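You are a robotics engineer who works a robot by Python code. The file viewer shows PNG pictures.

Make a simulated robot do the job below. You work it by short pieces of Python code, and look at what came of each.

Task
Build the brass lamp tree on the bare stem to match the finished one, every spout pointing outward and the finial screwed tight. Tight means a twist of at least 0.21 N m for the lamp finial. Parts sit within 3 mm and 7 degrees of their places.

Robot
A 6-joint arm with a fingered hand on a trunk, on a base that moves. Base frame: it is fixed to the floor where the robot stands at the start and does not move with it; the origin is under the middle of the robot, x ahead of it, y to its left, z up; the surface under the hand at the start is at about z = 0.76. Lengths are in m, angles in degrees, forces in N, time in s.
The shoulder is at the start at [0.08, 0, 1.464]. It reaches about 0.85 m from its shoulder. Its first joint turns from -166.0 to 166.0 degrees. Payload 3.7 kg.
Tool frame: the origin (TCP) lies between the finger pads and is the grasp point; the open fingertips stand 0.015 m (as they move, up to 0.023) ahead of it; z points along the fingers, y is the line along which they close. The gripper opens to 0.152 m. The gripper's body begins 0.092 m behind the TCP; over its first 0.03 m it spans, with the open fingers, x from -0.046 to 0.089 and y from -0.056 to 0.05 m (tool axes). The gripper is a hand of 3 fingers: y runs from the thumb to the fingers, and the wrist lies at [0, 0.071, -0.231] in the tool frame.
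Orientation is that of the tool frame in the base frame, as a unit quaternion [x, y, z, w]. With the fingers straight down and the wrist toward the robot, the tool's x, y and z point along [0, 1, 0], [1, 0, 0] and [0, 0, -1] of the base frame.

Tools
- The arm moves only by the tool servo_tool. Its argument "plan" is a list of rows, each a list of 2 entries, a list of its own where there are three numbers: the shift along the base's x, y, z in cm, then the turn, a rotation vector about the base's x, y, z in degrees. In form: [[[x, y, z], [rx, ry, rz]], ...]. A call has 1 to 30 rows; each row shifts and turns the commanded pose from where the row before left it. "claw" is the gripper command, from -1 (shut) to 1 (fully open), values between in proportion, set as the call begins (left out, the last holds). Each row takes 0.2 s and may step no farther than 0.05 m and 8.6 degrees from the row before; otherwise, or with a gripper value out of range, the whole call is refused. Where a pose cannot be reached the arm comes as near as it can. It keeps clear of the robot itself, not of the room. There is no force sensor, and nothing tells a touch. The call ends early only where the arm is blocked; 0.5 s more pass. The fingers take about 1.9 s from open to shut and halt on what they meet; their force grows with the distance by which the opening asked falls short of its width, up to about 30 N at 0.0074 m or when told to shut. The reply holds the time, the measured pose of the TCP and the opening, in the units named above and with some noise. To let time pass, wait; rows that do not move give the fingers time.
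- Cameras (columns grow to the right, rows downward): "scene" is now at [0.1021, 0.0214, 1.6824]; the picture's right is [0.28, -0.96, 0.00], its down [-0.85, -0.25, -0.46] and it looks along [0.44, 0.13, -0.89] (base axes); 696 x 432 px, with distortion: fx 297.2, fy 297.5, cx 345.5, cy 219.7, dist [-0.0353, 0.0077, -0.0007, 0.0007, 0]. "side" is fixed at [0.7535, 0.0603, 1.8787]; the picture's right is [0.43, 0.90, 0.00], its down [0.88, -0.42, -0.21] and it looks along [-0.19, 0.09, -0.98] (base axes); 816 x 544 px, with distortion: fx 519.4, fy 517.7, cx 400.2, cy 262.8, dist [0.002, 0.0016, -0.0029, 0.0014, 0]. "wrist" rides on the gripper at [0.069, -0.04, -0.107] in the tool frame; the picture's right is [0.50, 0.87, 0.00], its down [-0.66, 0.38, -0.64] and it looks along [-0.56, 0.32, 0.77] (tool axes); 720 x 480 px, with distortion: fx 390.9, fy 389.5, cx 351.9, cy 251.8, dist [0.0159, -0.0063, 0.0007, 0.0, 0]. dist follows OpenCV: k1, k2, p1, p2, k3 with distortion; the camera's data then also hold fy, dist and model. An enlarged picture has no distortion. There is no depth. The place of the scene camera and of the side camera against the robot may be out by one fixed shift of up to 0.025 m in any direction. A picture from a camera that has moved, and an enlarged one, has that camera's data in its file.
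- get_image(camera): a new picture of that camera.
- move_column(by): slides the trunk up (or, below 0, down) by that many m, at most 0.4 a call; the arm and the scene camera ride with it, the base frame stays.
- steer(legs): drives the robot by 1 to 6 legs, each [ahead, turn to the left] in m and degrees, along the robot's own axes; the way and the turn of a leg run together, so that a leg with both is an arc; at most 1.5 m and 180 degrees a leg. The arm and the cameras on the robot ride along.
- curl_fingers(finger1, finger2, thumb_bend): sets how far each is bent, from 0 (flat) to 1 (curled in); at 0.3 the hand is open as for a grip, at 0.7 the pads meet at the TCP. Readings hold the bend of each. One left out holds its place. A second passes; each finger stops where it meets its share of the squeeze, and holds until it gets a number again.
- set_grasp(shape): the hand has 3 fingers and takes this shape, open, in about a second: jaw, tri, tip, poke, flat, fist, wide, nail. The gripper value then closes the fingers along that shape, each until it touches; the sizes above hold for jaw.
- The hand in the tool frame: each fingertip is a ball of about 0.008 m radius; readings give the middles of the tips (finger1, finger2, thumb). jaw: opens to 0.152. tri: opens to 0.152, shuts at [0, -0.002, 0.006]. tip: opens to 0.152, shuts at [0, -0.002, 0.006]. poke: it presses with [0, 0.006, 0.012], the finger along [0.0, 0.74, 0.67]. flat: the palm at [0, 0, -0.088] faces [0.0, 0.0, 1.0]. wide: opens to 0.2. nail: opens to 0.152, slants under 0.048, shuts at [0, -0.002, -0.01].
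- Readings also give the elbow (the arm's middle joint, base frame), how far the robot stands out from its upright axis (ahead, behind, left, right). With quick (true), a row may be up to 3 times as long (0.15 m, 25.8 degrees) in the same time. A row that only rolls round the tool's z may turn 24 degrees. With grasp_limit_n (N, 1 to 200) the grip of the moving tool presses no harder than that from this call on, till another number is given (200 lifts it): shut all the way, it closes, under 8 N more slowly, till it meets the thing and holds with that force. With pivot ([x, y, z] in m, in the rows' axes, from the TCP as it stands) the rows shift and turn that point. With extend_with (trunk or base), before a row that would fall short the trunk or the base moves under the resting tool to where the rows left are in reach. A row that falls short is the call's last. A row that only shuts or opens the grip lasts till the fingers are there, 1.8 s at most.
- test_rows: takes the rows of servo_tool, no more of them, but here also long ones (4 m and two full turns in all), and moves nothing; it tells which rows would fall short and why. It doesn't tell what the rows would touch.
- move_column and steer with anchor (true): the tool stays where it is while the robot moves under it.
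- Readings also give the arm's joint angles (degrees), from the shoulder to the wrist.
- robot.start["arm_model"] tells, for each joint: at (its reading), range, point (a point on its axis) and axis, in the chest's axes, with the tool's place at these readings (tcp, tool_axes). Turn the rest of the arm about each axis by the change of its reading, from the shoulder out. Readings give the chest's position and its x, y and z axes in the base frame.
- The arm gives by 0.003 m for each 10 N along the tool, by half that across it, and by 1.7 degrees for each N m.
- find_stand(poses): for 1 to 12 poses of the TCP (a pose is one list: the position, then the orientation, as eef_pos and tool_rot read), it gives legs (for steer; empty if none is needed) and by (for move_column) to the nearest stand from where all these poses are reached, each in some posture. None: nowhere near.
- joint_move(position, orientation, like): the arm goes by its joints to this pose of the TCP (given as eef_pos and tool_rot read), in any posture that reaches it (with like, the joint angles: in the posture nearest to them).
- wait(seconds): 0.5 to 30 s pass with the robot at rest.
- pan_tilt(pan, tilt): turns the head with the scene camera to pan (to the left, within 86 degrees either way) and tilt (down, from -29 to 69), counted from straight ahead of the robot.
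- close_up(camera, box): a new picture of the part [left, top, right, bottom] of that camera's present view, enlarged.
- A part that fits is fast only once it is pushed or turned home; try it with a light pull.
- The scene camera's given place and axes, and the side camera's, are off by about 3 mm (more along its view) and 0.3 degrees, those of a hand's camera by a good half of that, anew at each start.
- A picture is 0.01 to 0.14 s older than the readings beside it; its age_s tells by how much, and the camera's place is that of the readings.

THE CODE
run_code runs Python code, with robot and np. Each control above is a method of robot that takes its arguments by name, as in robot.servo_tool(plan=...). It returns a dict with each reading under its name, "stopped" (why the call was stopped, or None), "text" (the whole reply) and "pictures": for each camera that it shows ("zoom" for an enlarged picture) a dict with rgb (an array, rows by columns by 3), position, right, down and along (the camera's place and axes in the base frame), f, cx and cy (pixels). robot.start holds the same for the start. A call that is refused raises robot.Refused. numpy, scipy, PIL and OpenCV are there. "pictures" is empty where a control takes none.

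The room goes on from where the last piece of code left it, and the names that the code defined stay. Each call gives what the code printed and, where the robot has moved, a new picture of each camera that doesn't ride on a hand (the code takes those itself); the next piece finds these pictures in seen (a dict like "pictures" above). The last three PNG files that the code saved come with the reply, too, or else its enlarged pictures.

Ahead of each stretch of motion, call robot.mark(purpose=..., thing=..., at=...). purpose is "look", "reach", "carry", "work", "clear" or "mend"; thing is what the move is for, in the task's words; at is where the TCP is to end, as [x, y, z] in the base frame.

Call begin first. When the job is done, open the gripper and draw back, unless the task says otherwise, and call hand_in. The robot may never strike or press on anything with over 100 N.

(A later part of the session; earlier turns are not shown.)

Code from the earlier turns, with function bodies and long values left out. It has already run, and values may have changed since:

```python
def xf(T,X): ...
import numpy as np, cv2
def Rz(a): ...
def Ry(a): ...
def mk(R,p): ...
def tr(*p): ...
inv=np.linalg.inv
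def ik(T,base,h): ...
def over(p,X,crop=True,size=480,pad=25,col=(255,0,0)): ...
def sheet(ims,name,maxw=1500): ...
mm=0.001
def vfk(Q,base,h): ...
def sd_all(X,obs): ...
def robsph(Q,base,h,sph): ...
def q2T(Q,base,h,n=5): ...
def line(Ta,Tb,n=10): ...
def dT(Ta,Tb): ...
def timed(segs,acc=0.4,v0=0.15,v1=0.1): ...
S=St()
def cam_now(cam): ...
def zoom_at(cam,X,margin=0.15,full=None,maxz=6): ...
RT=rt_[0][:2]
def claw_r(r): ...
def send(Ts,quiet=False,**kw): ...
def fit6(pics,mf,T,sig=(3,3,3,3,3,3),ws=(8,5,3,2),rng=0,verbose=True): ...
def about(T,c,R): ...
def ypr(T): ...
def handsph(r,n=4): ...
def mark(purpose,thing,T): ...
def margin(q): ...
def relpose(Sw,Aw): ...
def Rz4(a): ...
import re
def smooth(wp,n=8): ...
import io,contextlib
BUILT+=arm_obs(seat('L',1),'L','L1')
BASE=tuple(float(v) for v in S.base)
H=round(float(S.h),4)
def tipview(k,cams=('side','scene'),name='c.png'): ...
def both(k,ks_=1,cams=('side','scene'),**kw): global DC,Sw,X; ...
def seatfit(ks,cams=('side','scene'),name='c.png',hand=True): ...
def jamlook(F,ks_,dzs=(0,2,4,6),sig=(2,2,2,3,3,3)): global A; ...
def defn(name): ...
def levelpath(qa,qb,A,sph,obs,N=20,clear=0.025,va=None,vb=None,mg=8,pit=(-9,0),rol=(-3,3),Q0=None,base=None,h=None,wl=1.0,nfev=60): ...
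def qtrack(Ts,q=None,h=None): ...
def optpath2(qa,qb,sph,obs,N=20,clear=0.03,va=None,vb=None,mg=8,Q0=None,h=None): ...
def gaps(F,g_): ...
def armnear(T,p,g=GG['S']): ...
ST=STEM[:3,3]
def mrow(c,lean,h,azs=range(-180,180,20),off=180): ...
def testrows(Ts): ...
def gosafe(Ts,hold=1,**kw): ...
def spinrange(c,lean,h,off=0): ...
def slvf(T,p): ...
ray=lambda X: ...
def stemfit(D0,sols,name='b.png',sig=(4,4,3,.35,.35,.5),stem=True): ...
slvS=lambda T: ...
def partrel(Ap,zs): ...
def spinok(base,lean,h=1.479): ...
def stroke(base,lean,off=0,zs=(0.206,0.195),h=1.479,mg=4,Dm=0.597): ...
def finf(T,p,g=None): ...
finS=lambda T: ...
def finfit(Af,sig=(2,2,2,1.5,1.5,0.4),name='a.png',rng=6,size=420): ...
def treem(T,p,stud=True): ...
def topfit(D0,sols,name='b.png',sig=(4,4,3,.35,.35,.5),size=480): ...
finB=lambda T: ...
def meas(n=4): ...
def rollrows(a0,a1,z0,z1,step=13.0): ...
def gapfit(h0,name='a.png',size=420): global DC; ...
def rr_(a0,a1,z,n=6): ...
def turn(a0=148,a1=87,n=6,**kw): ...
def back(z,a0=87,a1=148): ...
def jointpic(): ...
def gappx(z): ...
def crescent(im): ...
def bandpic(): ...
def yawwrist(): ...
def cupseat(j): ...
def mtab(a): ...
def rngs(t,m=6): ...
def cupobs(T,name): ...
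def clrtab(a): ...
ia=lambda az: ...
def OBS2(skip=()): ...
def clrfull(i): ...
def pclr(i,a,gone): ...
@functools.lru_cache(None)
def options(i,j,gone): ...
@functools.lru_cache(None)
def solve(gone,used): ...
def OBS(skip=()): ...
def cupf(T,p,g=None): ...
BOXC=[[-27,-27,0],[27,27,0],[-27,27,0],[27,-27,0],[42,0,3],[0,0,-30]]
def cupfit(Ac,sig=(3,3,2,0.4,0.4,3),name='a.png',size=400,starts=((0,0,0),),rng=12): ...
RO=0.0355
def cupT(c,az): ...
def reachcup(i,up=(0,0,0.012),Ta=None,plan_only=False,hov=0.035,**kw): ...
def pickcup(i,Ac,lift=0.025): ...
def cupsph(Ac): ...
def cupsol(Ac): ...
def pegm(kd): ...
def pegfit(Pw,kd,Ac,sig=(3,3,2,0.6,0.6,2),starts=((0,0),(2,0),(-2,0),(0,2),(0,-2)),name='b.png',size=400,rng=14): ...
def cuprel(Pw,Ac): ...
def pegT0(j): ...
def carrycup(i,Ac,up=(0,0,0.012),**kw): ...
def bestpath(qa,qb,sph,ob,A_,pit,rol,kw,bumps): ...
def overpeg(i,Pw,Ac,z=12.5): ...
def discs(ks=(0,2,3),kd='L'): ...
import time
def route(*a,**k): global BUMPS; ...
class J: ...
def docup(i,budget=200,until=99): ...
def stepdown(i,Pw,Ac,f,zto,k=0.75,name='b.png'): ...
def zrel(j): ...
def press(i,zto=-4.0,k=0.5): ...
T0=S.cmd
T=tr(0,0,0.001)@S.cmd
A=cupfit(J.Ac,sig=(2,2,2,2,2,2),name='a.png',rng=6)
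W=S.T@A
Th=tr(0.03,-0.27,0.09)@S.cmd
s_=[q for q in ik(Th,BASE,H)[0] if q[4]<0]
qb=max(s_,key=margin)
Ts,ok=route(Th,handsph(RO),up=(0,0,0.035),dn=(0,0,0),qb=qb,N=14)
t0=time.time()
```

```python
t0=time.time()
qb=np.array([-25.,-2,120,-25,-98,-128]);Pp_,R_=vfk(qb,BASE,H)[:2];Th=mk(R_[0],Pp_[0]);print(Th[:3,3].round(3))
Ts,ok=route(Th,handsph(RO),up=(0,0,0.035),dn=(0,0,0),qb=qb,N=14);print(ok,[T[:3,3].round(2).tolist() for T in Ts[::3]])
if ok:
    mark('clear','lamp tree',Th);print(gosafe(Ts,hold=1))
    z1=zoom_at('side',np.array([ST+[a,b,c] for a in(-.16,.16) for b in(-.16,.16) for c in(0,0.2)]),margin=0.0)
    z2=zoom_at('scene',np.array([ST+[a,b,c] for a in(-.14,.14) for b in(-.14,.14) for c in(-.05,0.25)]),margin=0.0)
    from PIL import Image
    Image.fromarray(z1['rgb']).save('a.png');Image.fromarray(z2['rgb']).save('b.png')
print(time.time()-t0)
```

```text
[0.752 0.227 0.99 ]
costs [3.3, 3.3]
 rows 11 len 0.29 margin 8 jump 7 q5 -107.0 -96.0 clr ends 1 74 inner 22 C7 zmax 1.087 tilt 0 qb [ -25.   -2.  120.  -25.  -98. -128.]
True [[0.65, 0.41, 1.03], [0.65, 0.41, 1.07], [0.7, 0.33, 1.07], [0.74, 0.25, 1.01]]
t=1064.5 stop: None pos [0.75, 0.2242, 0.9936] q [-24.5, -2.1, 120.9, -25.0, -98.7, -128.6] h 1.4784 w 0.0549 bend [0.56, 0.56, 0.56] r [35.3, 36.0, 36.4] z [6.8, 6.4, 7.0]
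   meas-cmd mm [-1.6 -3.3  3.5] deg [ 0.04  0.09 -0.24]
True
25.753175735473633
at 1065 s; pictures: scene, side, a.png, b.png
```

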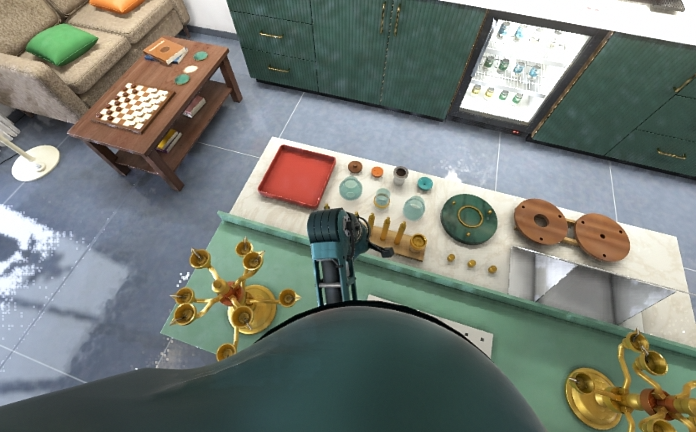

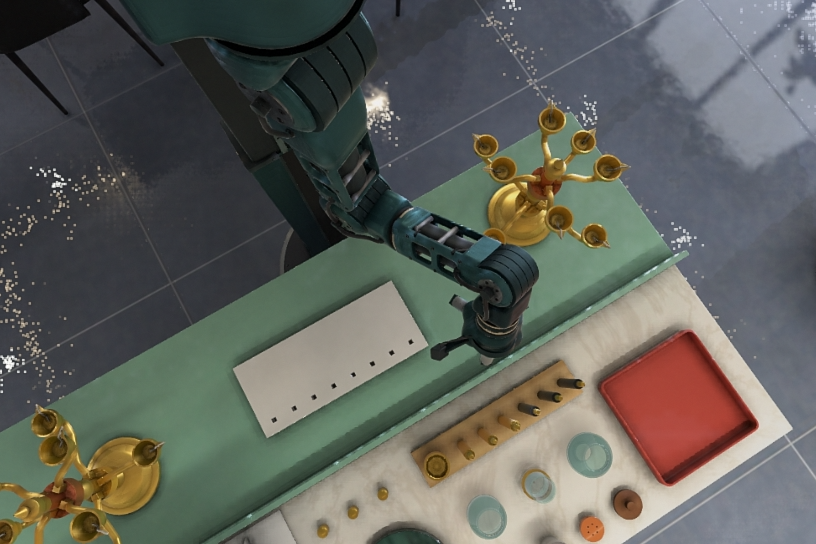

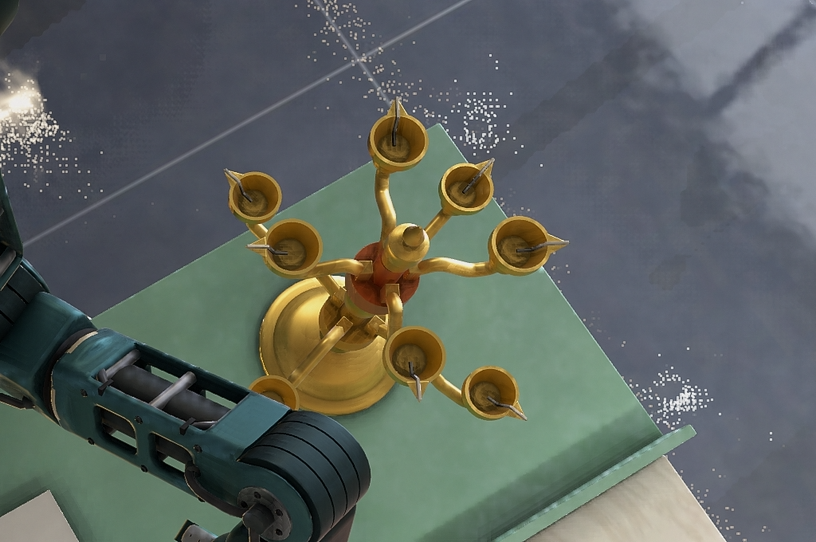

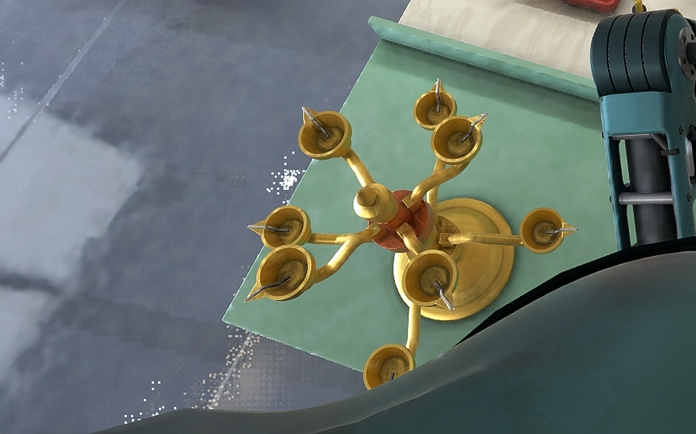

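```python
t0=time.time()
ims=[];fs=cam_now('side');fc=cam_now('scene')
for j in range(8):
    C=cupseat(j);zz=[]
    for cam,full in (('side',fs),('scene',fc)):
        if (cam=='side' and j==3) or (cam=='scene' and j==2): continue
        zz.append(zoom_at(cam,xf(C,np.array(BOXC)*mm),margin=0.2,full=full))
    try:
        b=io.StringIO();A1=C
        with contextlib.redirect_stdout(b):
            for it in range(2): A1,sd=fit6(zz,cupf,A1,sig=(3,3,2,1,1,3),rng=14 if it==0 else 0,ws=(10,6,3,2) if it==0 else (3,2),verbose=it==1)
        print(j,len(zz),'rad,tan,z',((inv(C)@A1)[:3,3]*1000).round(1),'ypr',ypr(inv(C)@A1).round(1),re.findall(r'(\d+/\d+) med',b.getvalue()))
    except Exception as e: print(j,repr(e));A1=C
    ims.append(over(zz[0],cupf(A1,zz[0])[0],crop=False,size=220))
sheet(ims,'a.png',maxw=1400)
z3=zoom_at('side',np.array([[RT[0]+a,RT[1]+b,0.8385+c] for a in(-.16,.16) for b in(-.16,.16) for c in(0,0.2)]),margin=0.0);Image.fromarray(z3['rgb']).save('b.png')
q=qtrack([S.cmd],qb,H);X_,rr=robsph(q,BASE,H,handsph(0.085));ob=OBS();d=(sd_all(X_,ob)-rr[None,:,None]).min(1)[0];print([(ob[k][0],round(d[k]*1000)) for k in np.argsort(d)[:4]])
print(time.time()-t0)
```

```text
0 2 rad,tan,z [ 1.3  1.6 -1.3] ypr [ 1.2  1.6 -0. ] ['136/136', '132/136']
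1 2 rad,tan,z [ 1.2  1.9 -1.6] ypr [ 0.7  1.2 -0.1] ['136/136', '128/136']
2 1 rad,tan,z [ 1.1  3.9 -0.4] ypr [0.7 1.3 0.1] ['136/136']
3 1 rad,tan,z [ 2.6  2.  -0. ] ypr [ 1.1  0.9 -0.4] ['135/136']
4 2 rad,tan,z [ 1.  -0.8 -0.1] ypr [-0.3  0.9  0.1] ['136/136', '136/136']
5 2 rad,tan,z [ 1.  -0.7 -0.2] ypr [-0.4  0.9 -0. ] ['136/136', '136/136']
6 2 rad,tan,z [ 1.  -0.3 -0.6] ypr [-0.3  1.2 -0.1] ['136/136', '135/136']
7 2 rad,tan,z [ 1.1 -0.5 -0.3] ypr [-0.2  1.1  0.1] ['135/136', '135/136']
[('candles', 33), ('C7s', 99), ('C7', 107), ('C3s', 117)]
48.076738595962524
at 1065 s; pictures: a.png, b.png
```

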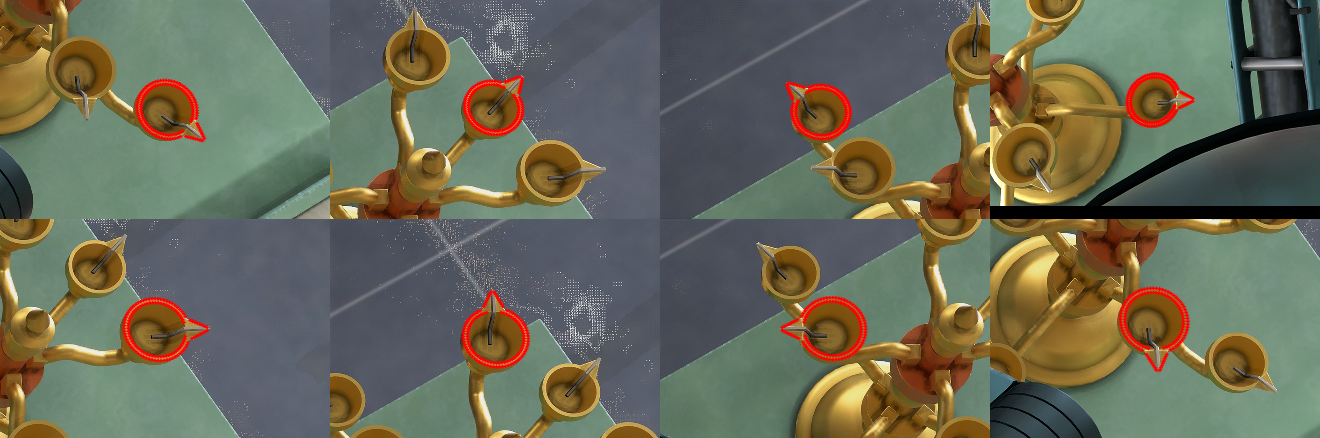

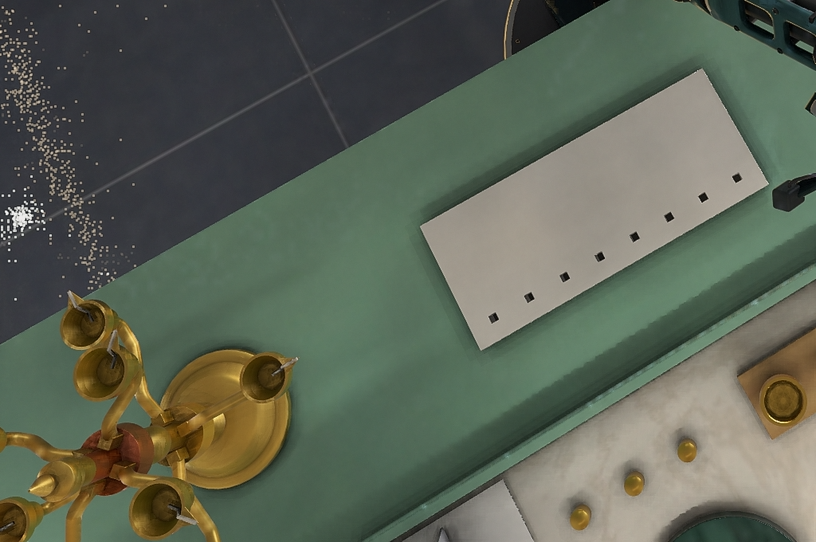

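```python
t0=time.time()
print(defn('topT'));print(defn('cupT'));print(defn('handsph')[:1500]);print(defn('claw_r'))
for j in (3,0):
    ob=[o for o in OBS() if not o[0].startswith('C%d'%j)];C=cupseat(j);res=[]
    for dl in range(0,360,10):
        TB=cupT(C[:3,3],ypr(C)[0]+dl);s_=[q for q in ik(TB,BASE,H)[0] if q[4]<0 and margin(q)>4]
        if not s_: continue
        q=max(s_,key=margin);Q=qtrack([TB,tr(0,0,0.015)@TB,tr(0,0,0.03)@TB],q,H);X_,rr=robsph(Q,BASE,H,handsph(RO));d=(sd_all(X_,ob)-rr[None,:,None]).min(1).min(0)
        res.append((dl,round(d.min()*1000),ob[d.argmin()][0],round(margin(q))))
    print(j,res)
print(time.time()-t0)
```

```text
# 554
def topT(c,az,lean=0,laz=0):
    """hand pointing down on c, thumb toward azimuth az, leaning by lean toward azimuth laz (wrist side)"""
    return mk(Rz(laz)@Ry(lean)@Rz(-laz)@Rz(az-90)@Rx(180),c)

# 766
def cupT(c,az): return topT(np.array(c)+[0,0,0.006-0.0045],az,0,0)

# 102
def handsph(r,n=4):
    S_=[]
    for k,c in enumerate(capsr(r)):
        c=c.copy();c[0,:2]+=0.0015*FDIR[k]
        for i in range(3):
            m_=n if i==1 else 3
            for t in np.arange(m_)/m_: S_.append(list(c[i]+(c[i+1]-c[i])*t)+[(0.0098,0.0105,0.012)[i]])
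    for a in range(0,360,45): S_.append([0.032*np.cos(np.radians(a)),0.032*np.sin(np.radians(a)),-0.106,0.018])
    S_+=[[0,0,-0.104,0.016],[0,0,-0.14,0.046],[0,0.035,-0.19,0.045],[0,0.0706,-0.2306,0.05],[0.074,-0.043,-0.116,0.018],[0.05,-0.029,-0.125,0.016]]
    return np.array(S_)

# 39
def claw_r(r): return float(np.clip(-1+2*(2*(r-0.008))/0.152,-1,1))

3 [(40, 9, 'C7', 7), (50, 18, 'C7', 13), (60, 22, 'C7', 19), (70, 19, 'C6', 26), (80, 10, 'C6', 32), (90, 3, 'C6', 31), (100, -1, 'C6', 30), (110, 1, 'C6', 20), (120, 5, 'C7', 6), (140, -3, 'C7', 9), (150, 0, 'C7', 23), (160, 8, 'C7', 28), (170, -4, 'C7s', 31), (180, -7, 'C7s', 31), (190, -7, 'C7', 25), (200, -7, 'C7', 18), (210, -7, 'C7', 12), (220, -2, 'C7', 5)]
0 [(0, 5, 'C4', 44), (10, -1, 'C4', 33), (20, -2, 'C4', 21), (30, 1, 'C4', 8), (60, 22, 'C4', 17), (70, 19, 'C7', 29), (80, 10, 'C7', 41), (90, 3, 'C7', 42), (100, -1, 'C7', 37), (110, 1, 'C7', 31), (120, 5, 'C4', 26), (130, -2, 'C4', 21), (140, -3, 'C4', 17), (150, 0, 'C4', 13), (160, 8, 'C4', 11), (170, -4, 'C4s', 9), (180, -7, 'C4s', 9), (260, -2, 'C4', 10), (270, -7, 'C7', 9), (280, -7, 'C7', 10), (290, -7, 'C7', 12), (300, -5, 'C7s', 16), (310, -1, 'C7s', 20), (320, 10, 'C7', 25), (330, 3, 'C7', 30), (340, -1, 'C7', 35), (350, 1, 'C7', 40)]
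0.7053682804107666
at 1065 s; pictures: none, as the robot has not moved
```

```python
t0=time.time()
def tier(js=(0,1,2,5)):
    fs=cam_now('side');out=[]
    for j in js:
        C=TIER.get(j,cupseat(j)@tr(0.0012,0.0018 if j<4 else -0.0006,-0.0013 if j<4 else -0.0003)@mk(Ry(1.1),[0,0,0]));zz=[zoom_at('side',xf(C,np.array(BOXC)*mm),margin=0.2,full=fs)];A1=C;b=io.StringIO()
        with contextlib.redirect_stdout(b):
            for it in range(2): A1,sd=fit6(zz,cupf,A1,sig=(3,3,0.05,0.3,0.3,3),rng=10 if it==0 else 0,ws=(6,3,2) if it==0 else (3,2),verbose=it==1)
        out.append((j,((inv(cupseat(j))@A1)[:2,3]*1000).round(1).tolist(),round(ypr(inv(cupseat(j))@A1)[0],1),re.findall(r'(\d+)/\d+ med',b.getvalue())[0]))
    print('  tier',out);return out
TIER={};tier()
C=tr(0.002,0.0025,-0.0025)@cupseat(3)@tr(0.0015,0.002,-0.0015);TB=cupT(C[:3,3],ypr(C)[0]+61);Th=tr(0,0,0.035)@TB
qb=max([q for q in ik(Th,BASE,H)[0] if q[4]<0],key=margin)
Ts,ok=route(Th,handsph(RO),up=(0,0,0),qb=qb,N=12);print(ok,[T[:3,3].round(2).tolist() for T in Ts[::3]])
if ok:
    mark('reach','cup',TB)
    if gosafe(Ts,hold=2):
        Ac=cupfit(inv(S.cmd)@C@Rz4(1),sig=(3,3,2,1.5,1.5,3),starts=((0,0,0),(2,0,0),(-2,0,0),(0,2,0),(0,-2,0)))
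print(time.time()-t0)
```

```text
tier [(0, [1.3, 1.6], np.float64(1.1), '136'), (1, [0.9, 2.0], np.float64(0.6), '136'), (2, [1.3, 3.4], np.float64(0.8), '135'), (5, [1.0, -0.6], np.float64(-0.4), '136')]
costs [3.2, 3.2]
 rows 8 len 0.19 margin 13 jump 10 q5 -102.0 -98.0 clr ends 74 18 inner 36 C7 zmax 0.990 tilt 0 qb [ -69.   -7.  117.  -40. -100. -108.]
True [[0.75, 0.23, 0.99], [0.7, 0.26, 0.99], [0.62, 0.32, 0.98]]
t=1066.6 stop: None pos [0.6198, 0.3229, 0.9598] q [-69.1, -8.1, 117.7, -40.4, -100.2, -107.8] h 1.4784 w 0.0548 bend [0.56, 0.56, 0.56] r [35.3, 36.0, 36.4] z [6.8, 6.4, 7.0]
   meas-cmd mm [-0.8 -3.7  1.9] deg [ 0.31 -0.19 -0.14]
  cup ok 0.94 ('129', '136', '0.11') in tool [ 0.27 -0.44 37.35] world tilt [ 0.6 -1. ] yaw -68.1 sd [0.08 0.03 0.18 0.25 0.28 0.11]
30.16737389564514
at 1067 s; pictures: scene, side, a.png
```

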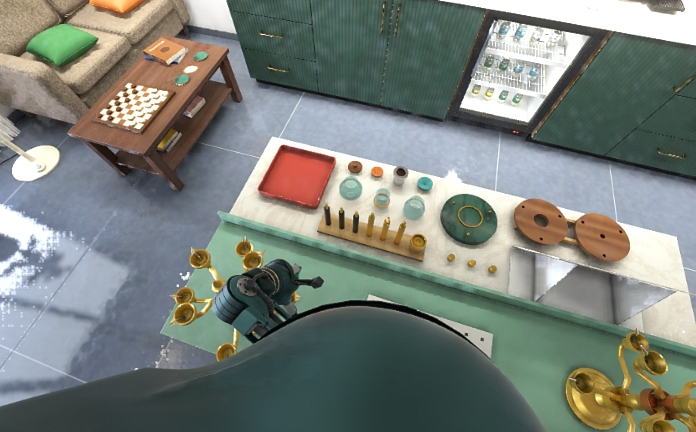

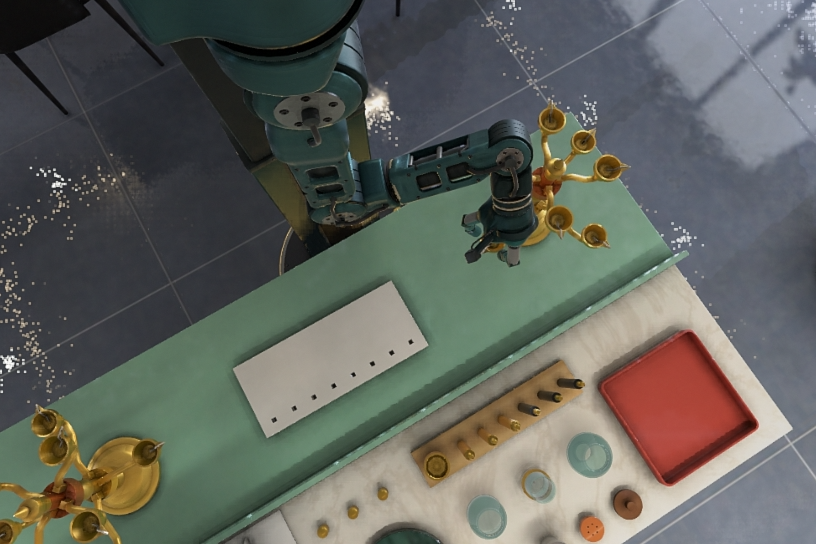

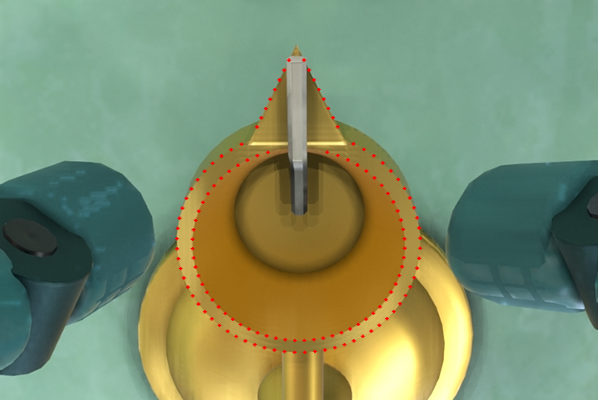

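```python
t0=time.time()
W=S.cmd@Ac;TB=cupT(W[:3,3],ypr(W)[0]+60)
assert gosafe(timed([(smooth([S.cmd,tr(0,0,0.016)@TB,TB],6),0.3)],acc=0.08,v0=0.08,v1=0.05),hold=1)
Ac=cupfit(inv(S.cmd)@W,sig=(2,2,2,1,1,1),name=None);dv=Ac[:3,3]*1000-[0,0,1.5];assert S.ok>0.6 and np.abs(dv).max()<4
if np.abs(dv).max()>1.5:
    T1=S.cmd@tr(*(dv*mm*0.8));Ac=inv(T1)@S.cmd@Ac;send([S.cmd,T1,T1],quiet=True)
send([S.cmd,S.cmd],quiet=True,claw=-1);print((S.rt*1000).round(1))
Ac=cupfit(Ac,sig=(2,2,2,2,2,2),name=None,rng=6);A00=Ac.copy();T00=S.cmd.copy();d00=dT(S.cmd,S.T)[0];PV=ST+[0.002,0.003,0];ANG=0
def swing(a,dz=0):
    global ANG,Ac
    Tn=tr(0,0,dz)@about(T00,PV,Rz(a));n=max(1,int(round(abs(a-ANG)/1.0)));mark('work','brass hub',Tn)
    send(line(S.cmd,Tn,n)+[Tn,Tn] if n>1 else [S.cmd,Tn,Tn,Tn],quiet=True);ANG=a
    ld=(dT(S.cmd,S.T)[0]-d00)@cupseat(3)[:3,:3]*1000;Ac=cupfit(Ac,sig=(2,2,2,2,2,2),name='a.png',rng=6);ch=relpose(A00,Ac)
    print('ang',a,'load rad,tan,z',ld.round(1),'twist',dT(S.cmd,S.T)[1].round(1),'grip',ch.round(1),'cup',((inv(cupseat(3))@S.T@Ac)[:3,3]*1000).round(1));return ld,ch,tier((0,1,5))
ld,ch,o=swing(-3.0)
for a in (-4.0,-5.0):
    if o[0][1][1]<0 or o[1][1][1]<0 or ld[1]>2.5 or np.abs(ch[3:]).max()>4: break
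    ld,ch,o=swing(a)
print(time.time()-t0)
```

```text
t=1067.9 stop: None pos [0.6207, 0.3242, 0.9258] q [-68.8, -8.8, 110.7, -39.7, -94.1, -103.1] h 1.4784 w 0.0548 bend [0.56, 0.56, 0.56] r [35.3, 36.0, 36.4] z [6.8, 6.4, 7.0]
   meas-cmd mm [-0.3 -2.   3.7] deg [ 0.32 -0.02 -0.25]
  cup ok 0.94 ('130', '136', '0.13') in tool [0.75 0.9  3.65] world tilt [ 0.6 -1.1] yaw -67.9 sd [0.08 0.02 0.13 0.17 0.19 0.1 ]
[28.8 31.9 28.2]
  cup ok 0.96 ('126', '130', '0.14') in tool [-0.46  0.61  0.35] world tilt [ 0.5 -1. ] yaw -68.2 sd [0.09 0.02 0.13 0.17 0.18 0.1 ]
  cup ok 0.96 ('125', '128', '0.15') in tool [-0.45  0.53 -0.26] world tilt [ 0.3 -0.8] yaw -71.3 sd [0.09 0.02 0.13 0.17 0.18 0.1 ]
ang -3.0 load rad,tan,z [-0.7  3.1  1.1] twist [-0.  -0.3 -0.2] grip [ 0.   0.1  0.6  0.  -0.2 -0.2] cup [ 1.6 -2.9 -1.2]
  tier [(0, [1.3, 1.3], np.float64(1.0), '136'), (1, [0.9, 1.8], np.float64(0.6), '136'), (5, [0.9, -0.6], np.float64(-0.5), '136')]
37.09302759170532
at 1071 s; pictures: scene, side, a.png
```

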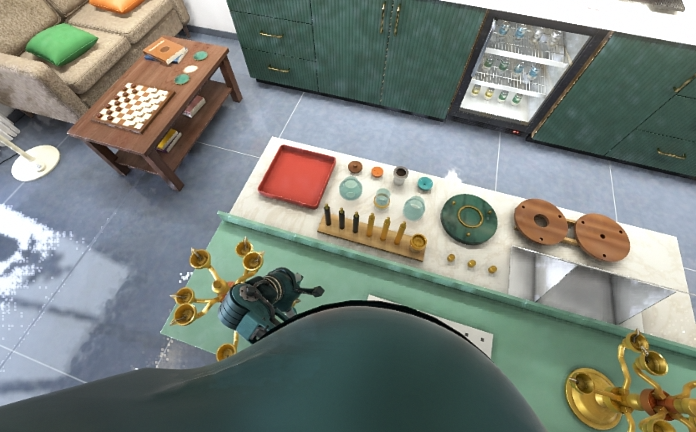

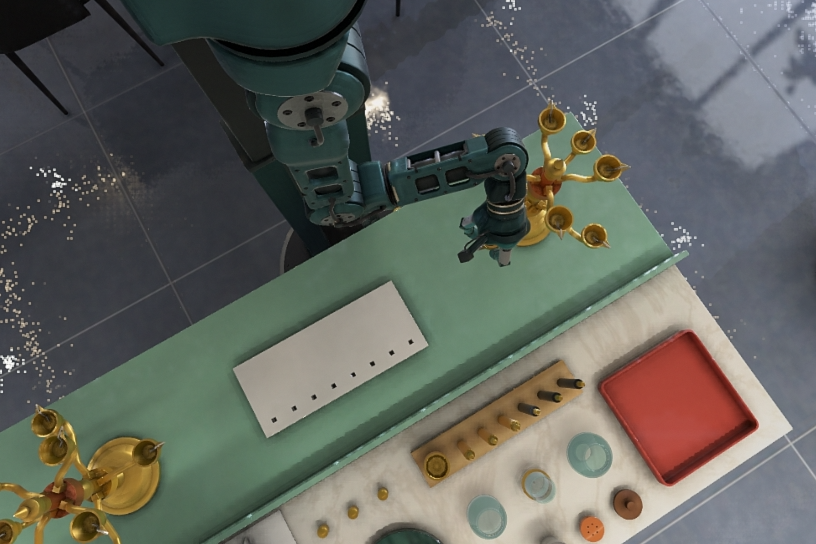

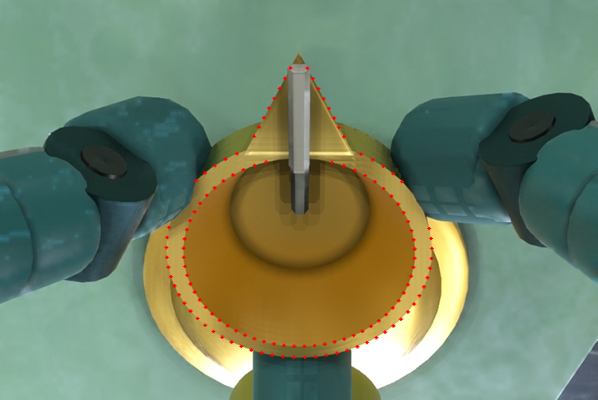

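```python
t0=time.time()
for a in (-4.0,-5.0,-6.0):
    ld,ch,o=swing(a,dz=0.0007)
    if (o[0][1][1]+o[1][1][1])/2<-0.3 or ld[1]>5 or np.abs(ch[3:]).max()>3 or np.abs(ch[:2]).max()>1.5: break
print(time.time()-t0)
```

```text
cup ok 0.98 ('127', '128', '0.15') in tool [-0.52  0.44 -0.21] world tilt [ 0.4 -0.8] yaw -72.3 sd [0.09 0.02 0.13 0.17 0.18 0.1 ]
ang -4.0 load rad,tan,z [-1.3  3.6  1. ] twist [ 0.2 -0.4 -0.2] grip [ 0.   0.2  0.6 -0.1 -0.3 -0.1] cup [ 0.9 -4.7 -0.6]
  tier [(0, [1.3, 1.3], np.float64(1.0), '135'), (1, [0.9, 1.7], np.float64(0.5), '136'), (5, [1.0, -0.7], np.float64(-0.5), '136')]
  cup ok 0.94 ('122', '128', '0.14') in tool [-0.65  0.25 -0.21] world tilt [ 0.1 -0.9] yaw -73.3 sd [0.09 0.02 0.13 0.17 0.18 0.1 ]
ang -5.0 load rad,tan,z [-1.   5.2  1.4] twist [ 0.2 -0.4 -0.1] grip [ 0.   0.4  0.6  0.2 -0.2 -0.1] cup [ 1.  -5.3 -0.2]
  tier [(0, [1.3, 1.1], np.float64(0.9), '136'), (1, [0.9, 1.6], np.float64(0.4), '136'), (5, [1.0, -0.8], np.float64(-0.6), '136')]
41.08364915847778
at 1073 s; pictures: scene, side, a.png
```

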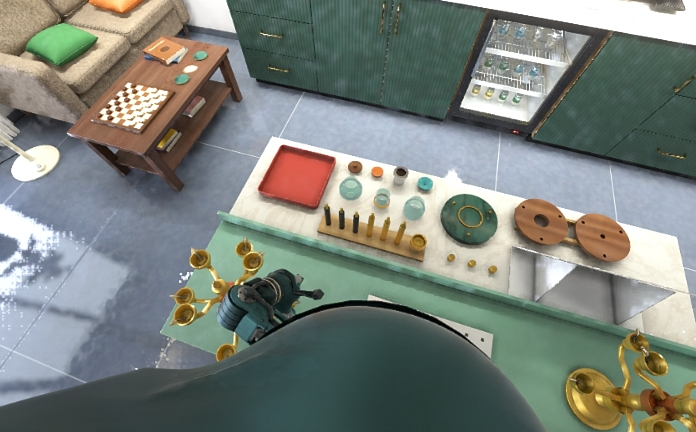

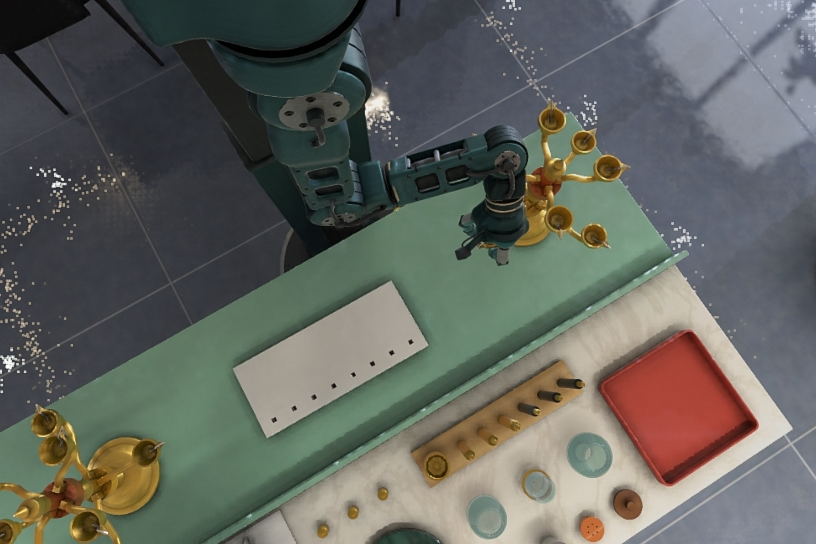

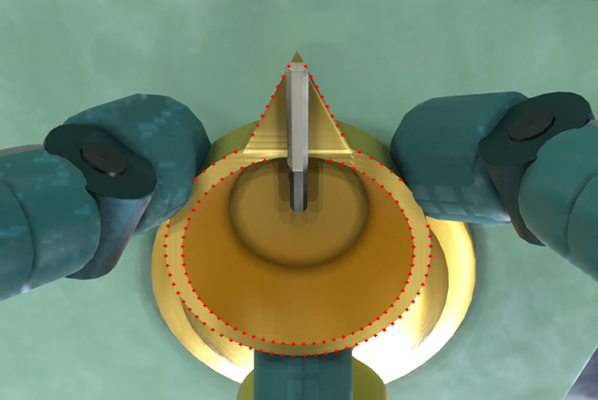

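```python
t0=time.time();print(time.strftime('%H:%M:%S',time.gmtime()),'ANG',ANG)
Tn=about(T00,PV,Rz(-0.8));qe=np.array([-25.,-2,120,-25,-98,-128]);Pp_,R_=vfk(qe,BASE,H)[:2];Te=tr(-0.04,-0.04,0)@mk(R_[0],Pp_[0])
mark('clear','cup',Te)
send(line(S.cmd,Tn,4)+[Tn,Tn],quiet=True);ANG=-0.8
Ac=cupfit(Ac,sig=(2,2,2,2,2,2),name=None,rng=6);print('load',((dT(S.cmd,S.T)[0]-d00)@cupseat(3)[:3,:3]*1000).round(1),'cup',((inv(cupseat(3))@S.T@Ac)[:3,3]*1000).round(1))
send([S.cmd,S.cmd,S.cmd,S.cmd],quiet=True,claw=claw_r(RO));print('r',(S.rt*1000).round(1))
Ac=cupfit(Ac,sig=(2,2,2,2,2,2),name='a.png',rng=6);print('cup',((inv(cupseat(3))@S.T@Ac)[:3,3]*1000).round(1),ypr(inv(cupseat(3))@S.T@Ac).round(1))
qb=max([q for q in ik(Te,BASE,H)[0] if q[4]<0],key=margin)
Ts,ok=route(Te,handsph(RO),up=(0,0,0.035),dn=(0,0,0),qb=qb,N=12);print(ok,[T[:3,3].round(2).tolist() for T in Ts[::3]])
if ok and S.rt.mean()>0.033: print(gosafe(Ts,hold=1))
print(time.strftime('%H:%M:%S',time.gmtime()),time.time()-t0)
```

```text
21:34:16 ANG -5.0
  cup ok 0.96 ('124', '128', '0.13') in tool [-0.4   0.5  -0.11] world tilt [ 0.8 -1. ] yaw -69.1 sd [0.09 0.03 0.13 0.17 0.18 0.1 ]
load [-0.5  0.4  0.7] cup [ 2.  -0.3 -1.7]
r [36.2 35.5 36. ]
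  cup ok 0.96 ('133', '136', '0.16') in tool [-0.98 -0.26  0.27] world tilt [ 0.5 -1.3] yaw -68.7 sd [0.08 0.02 0.13 0.17 0.19 0.1 ]
cup [ 2.1  0.4 -2. ] [0.6 1.4 0.4]
costs [2.8, 2.8]
 rows 9 len 0.21 margin 15 jump 12 q5 -100.0 -94.0 clr ends 2 106 inner 21 C3 zmax 0.990 tilt 0 qb [ -21.  -11.  129.  -24.  -96. -131.]
True [[0.62, 0.33, 0.92], [0.62, 0.32, 0.96], [0.67, 0.24, 0.99], [0.71, 0.19, 0.99]]
t=1078.4 stop: None pos [0.7101, 0.185, 0.993] q [-20.4, -11.2, 129.9, -23.3, -97.1, -131.5] h 1.4793 w 0.0538 bend [0.56, 0.55, 0.56] r [36.2, 35.5, 36.0] z [5.9, 6.3, 6.4]
   meas-cmd mm [-1.5 -2.5  2.9] deg [ 0.19  0.05 -0.31]
True
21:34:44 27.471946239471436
at 1078 s; pictures: scene, side, a.png
```

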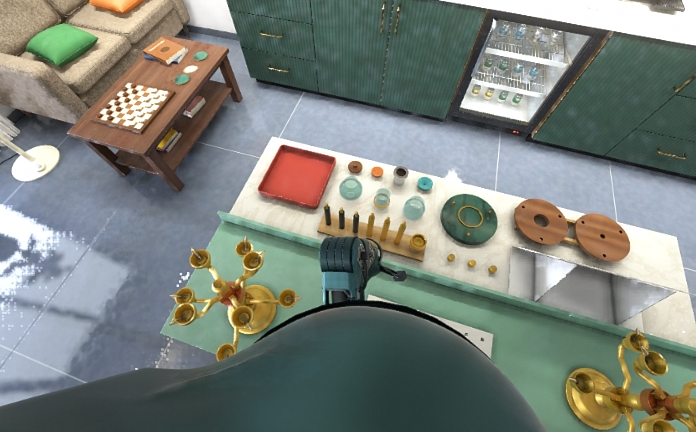

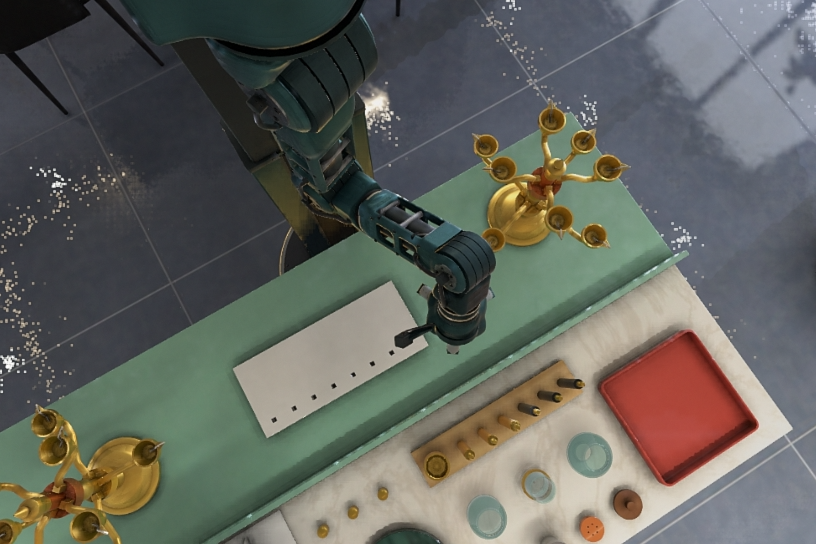

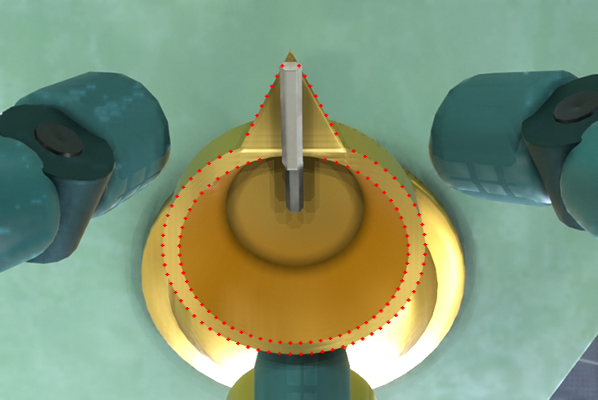

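```python
t0=time.time()
q=qtrack([S.cmd],qb,H);X_,rr=robsph(q,BASE,H,handsph(0.085));ob=OBS();d=(sd_all(X_,ob)-rr[None,:,None]).min(1)[0];print([(ob[k][0],round(d[k]*1000)) for k in np.argsort(d)[:3]])
if d.min()>0.03: send([S.cmd,S.cmd],quiet=True,claw=1)
tier((0,1,2,4,5,6,7))
z2=zoom_at('scene',np.array([ST+[a,b,c] for a in(-.14,.14) for b in(-.14,.14) for c in(-.05,0.25)]),margin=0.0);Image.fromarray(z2['rgb']).save('b.png')
z1=zoom_at('side',np.array([ST+[a,b,c] for a in(-.13,.13) for b in(-.13,.13) for c in(0,0.2)]),margin=0.0);Image.fromarray(z1['rgb']).save('a.png')
print(time.time()-t0)
```

```text
[('candles', 74), ('C3s', 91), ('C3', 98)]
  tier [(0, [1.3, 1.4], np.float64(1.0), '136'), (1, [0.9, 1.9], np.float64(0.6), '136'), (2, [1.3, 3.3], np.float64(0.7), '136'), (4, [1.1, -0.8], np.float64(-0.4), '136'), (5, [1.0, -0.8], np.float64(-0.5), '136'), (6, [1.2, -0.3], np.float64(-0.2), '136'), (7, [1.2, -0.6], np.float64(-0.3), '136')]
30.380077362060547
at 1080 s; pictures: scene, side, b.png, a.png
```

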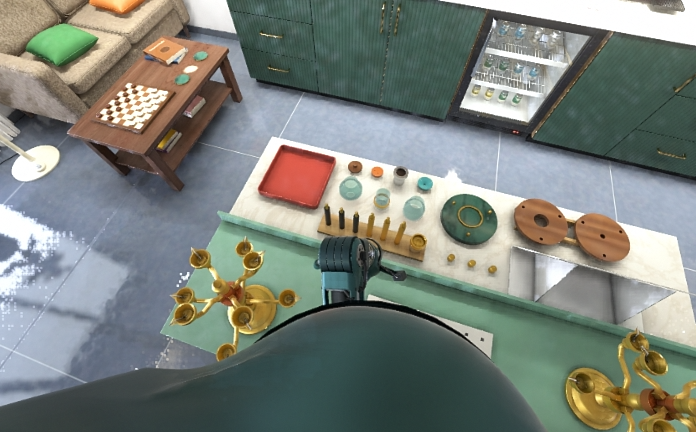

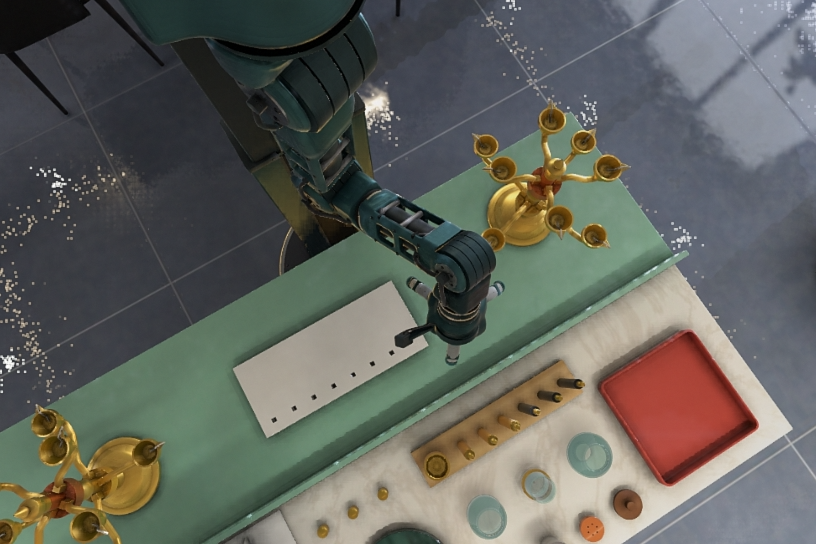

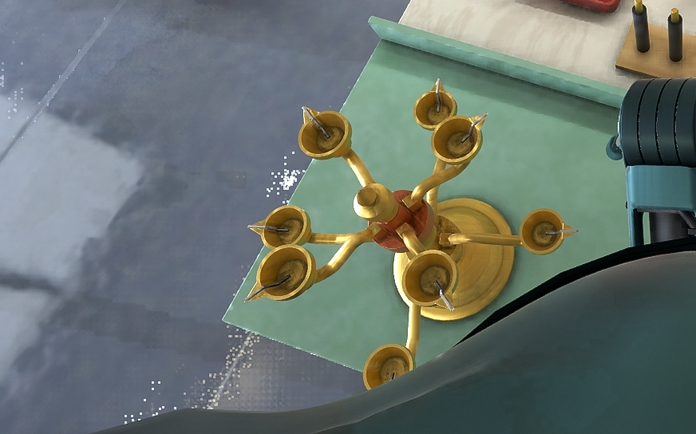

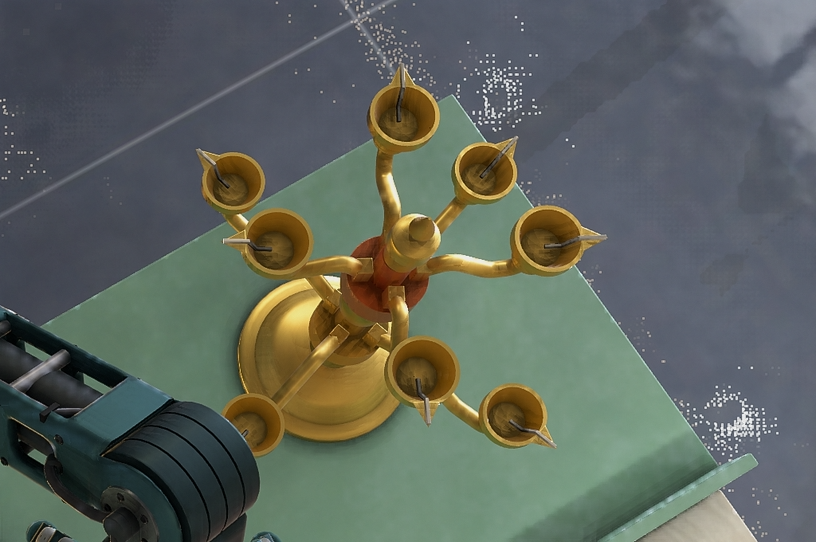

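Request:
hand_in()

```text
Handed in.
```

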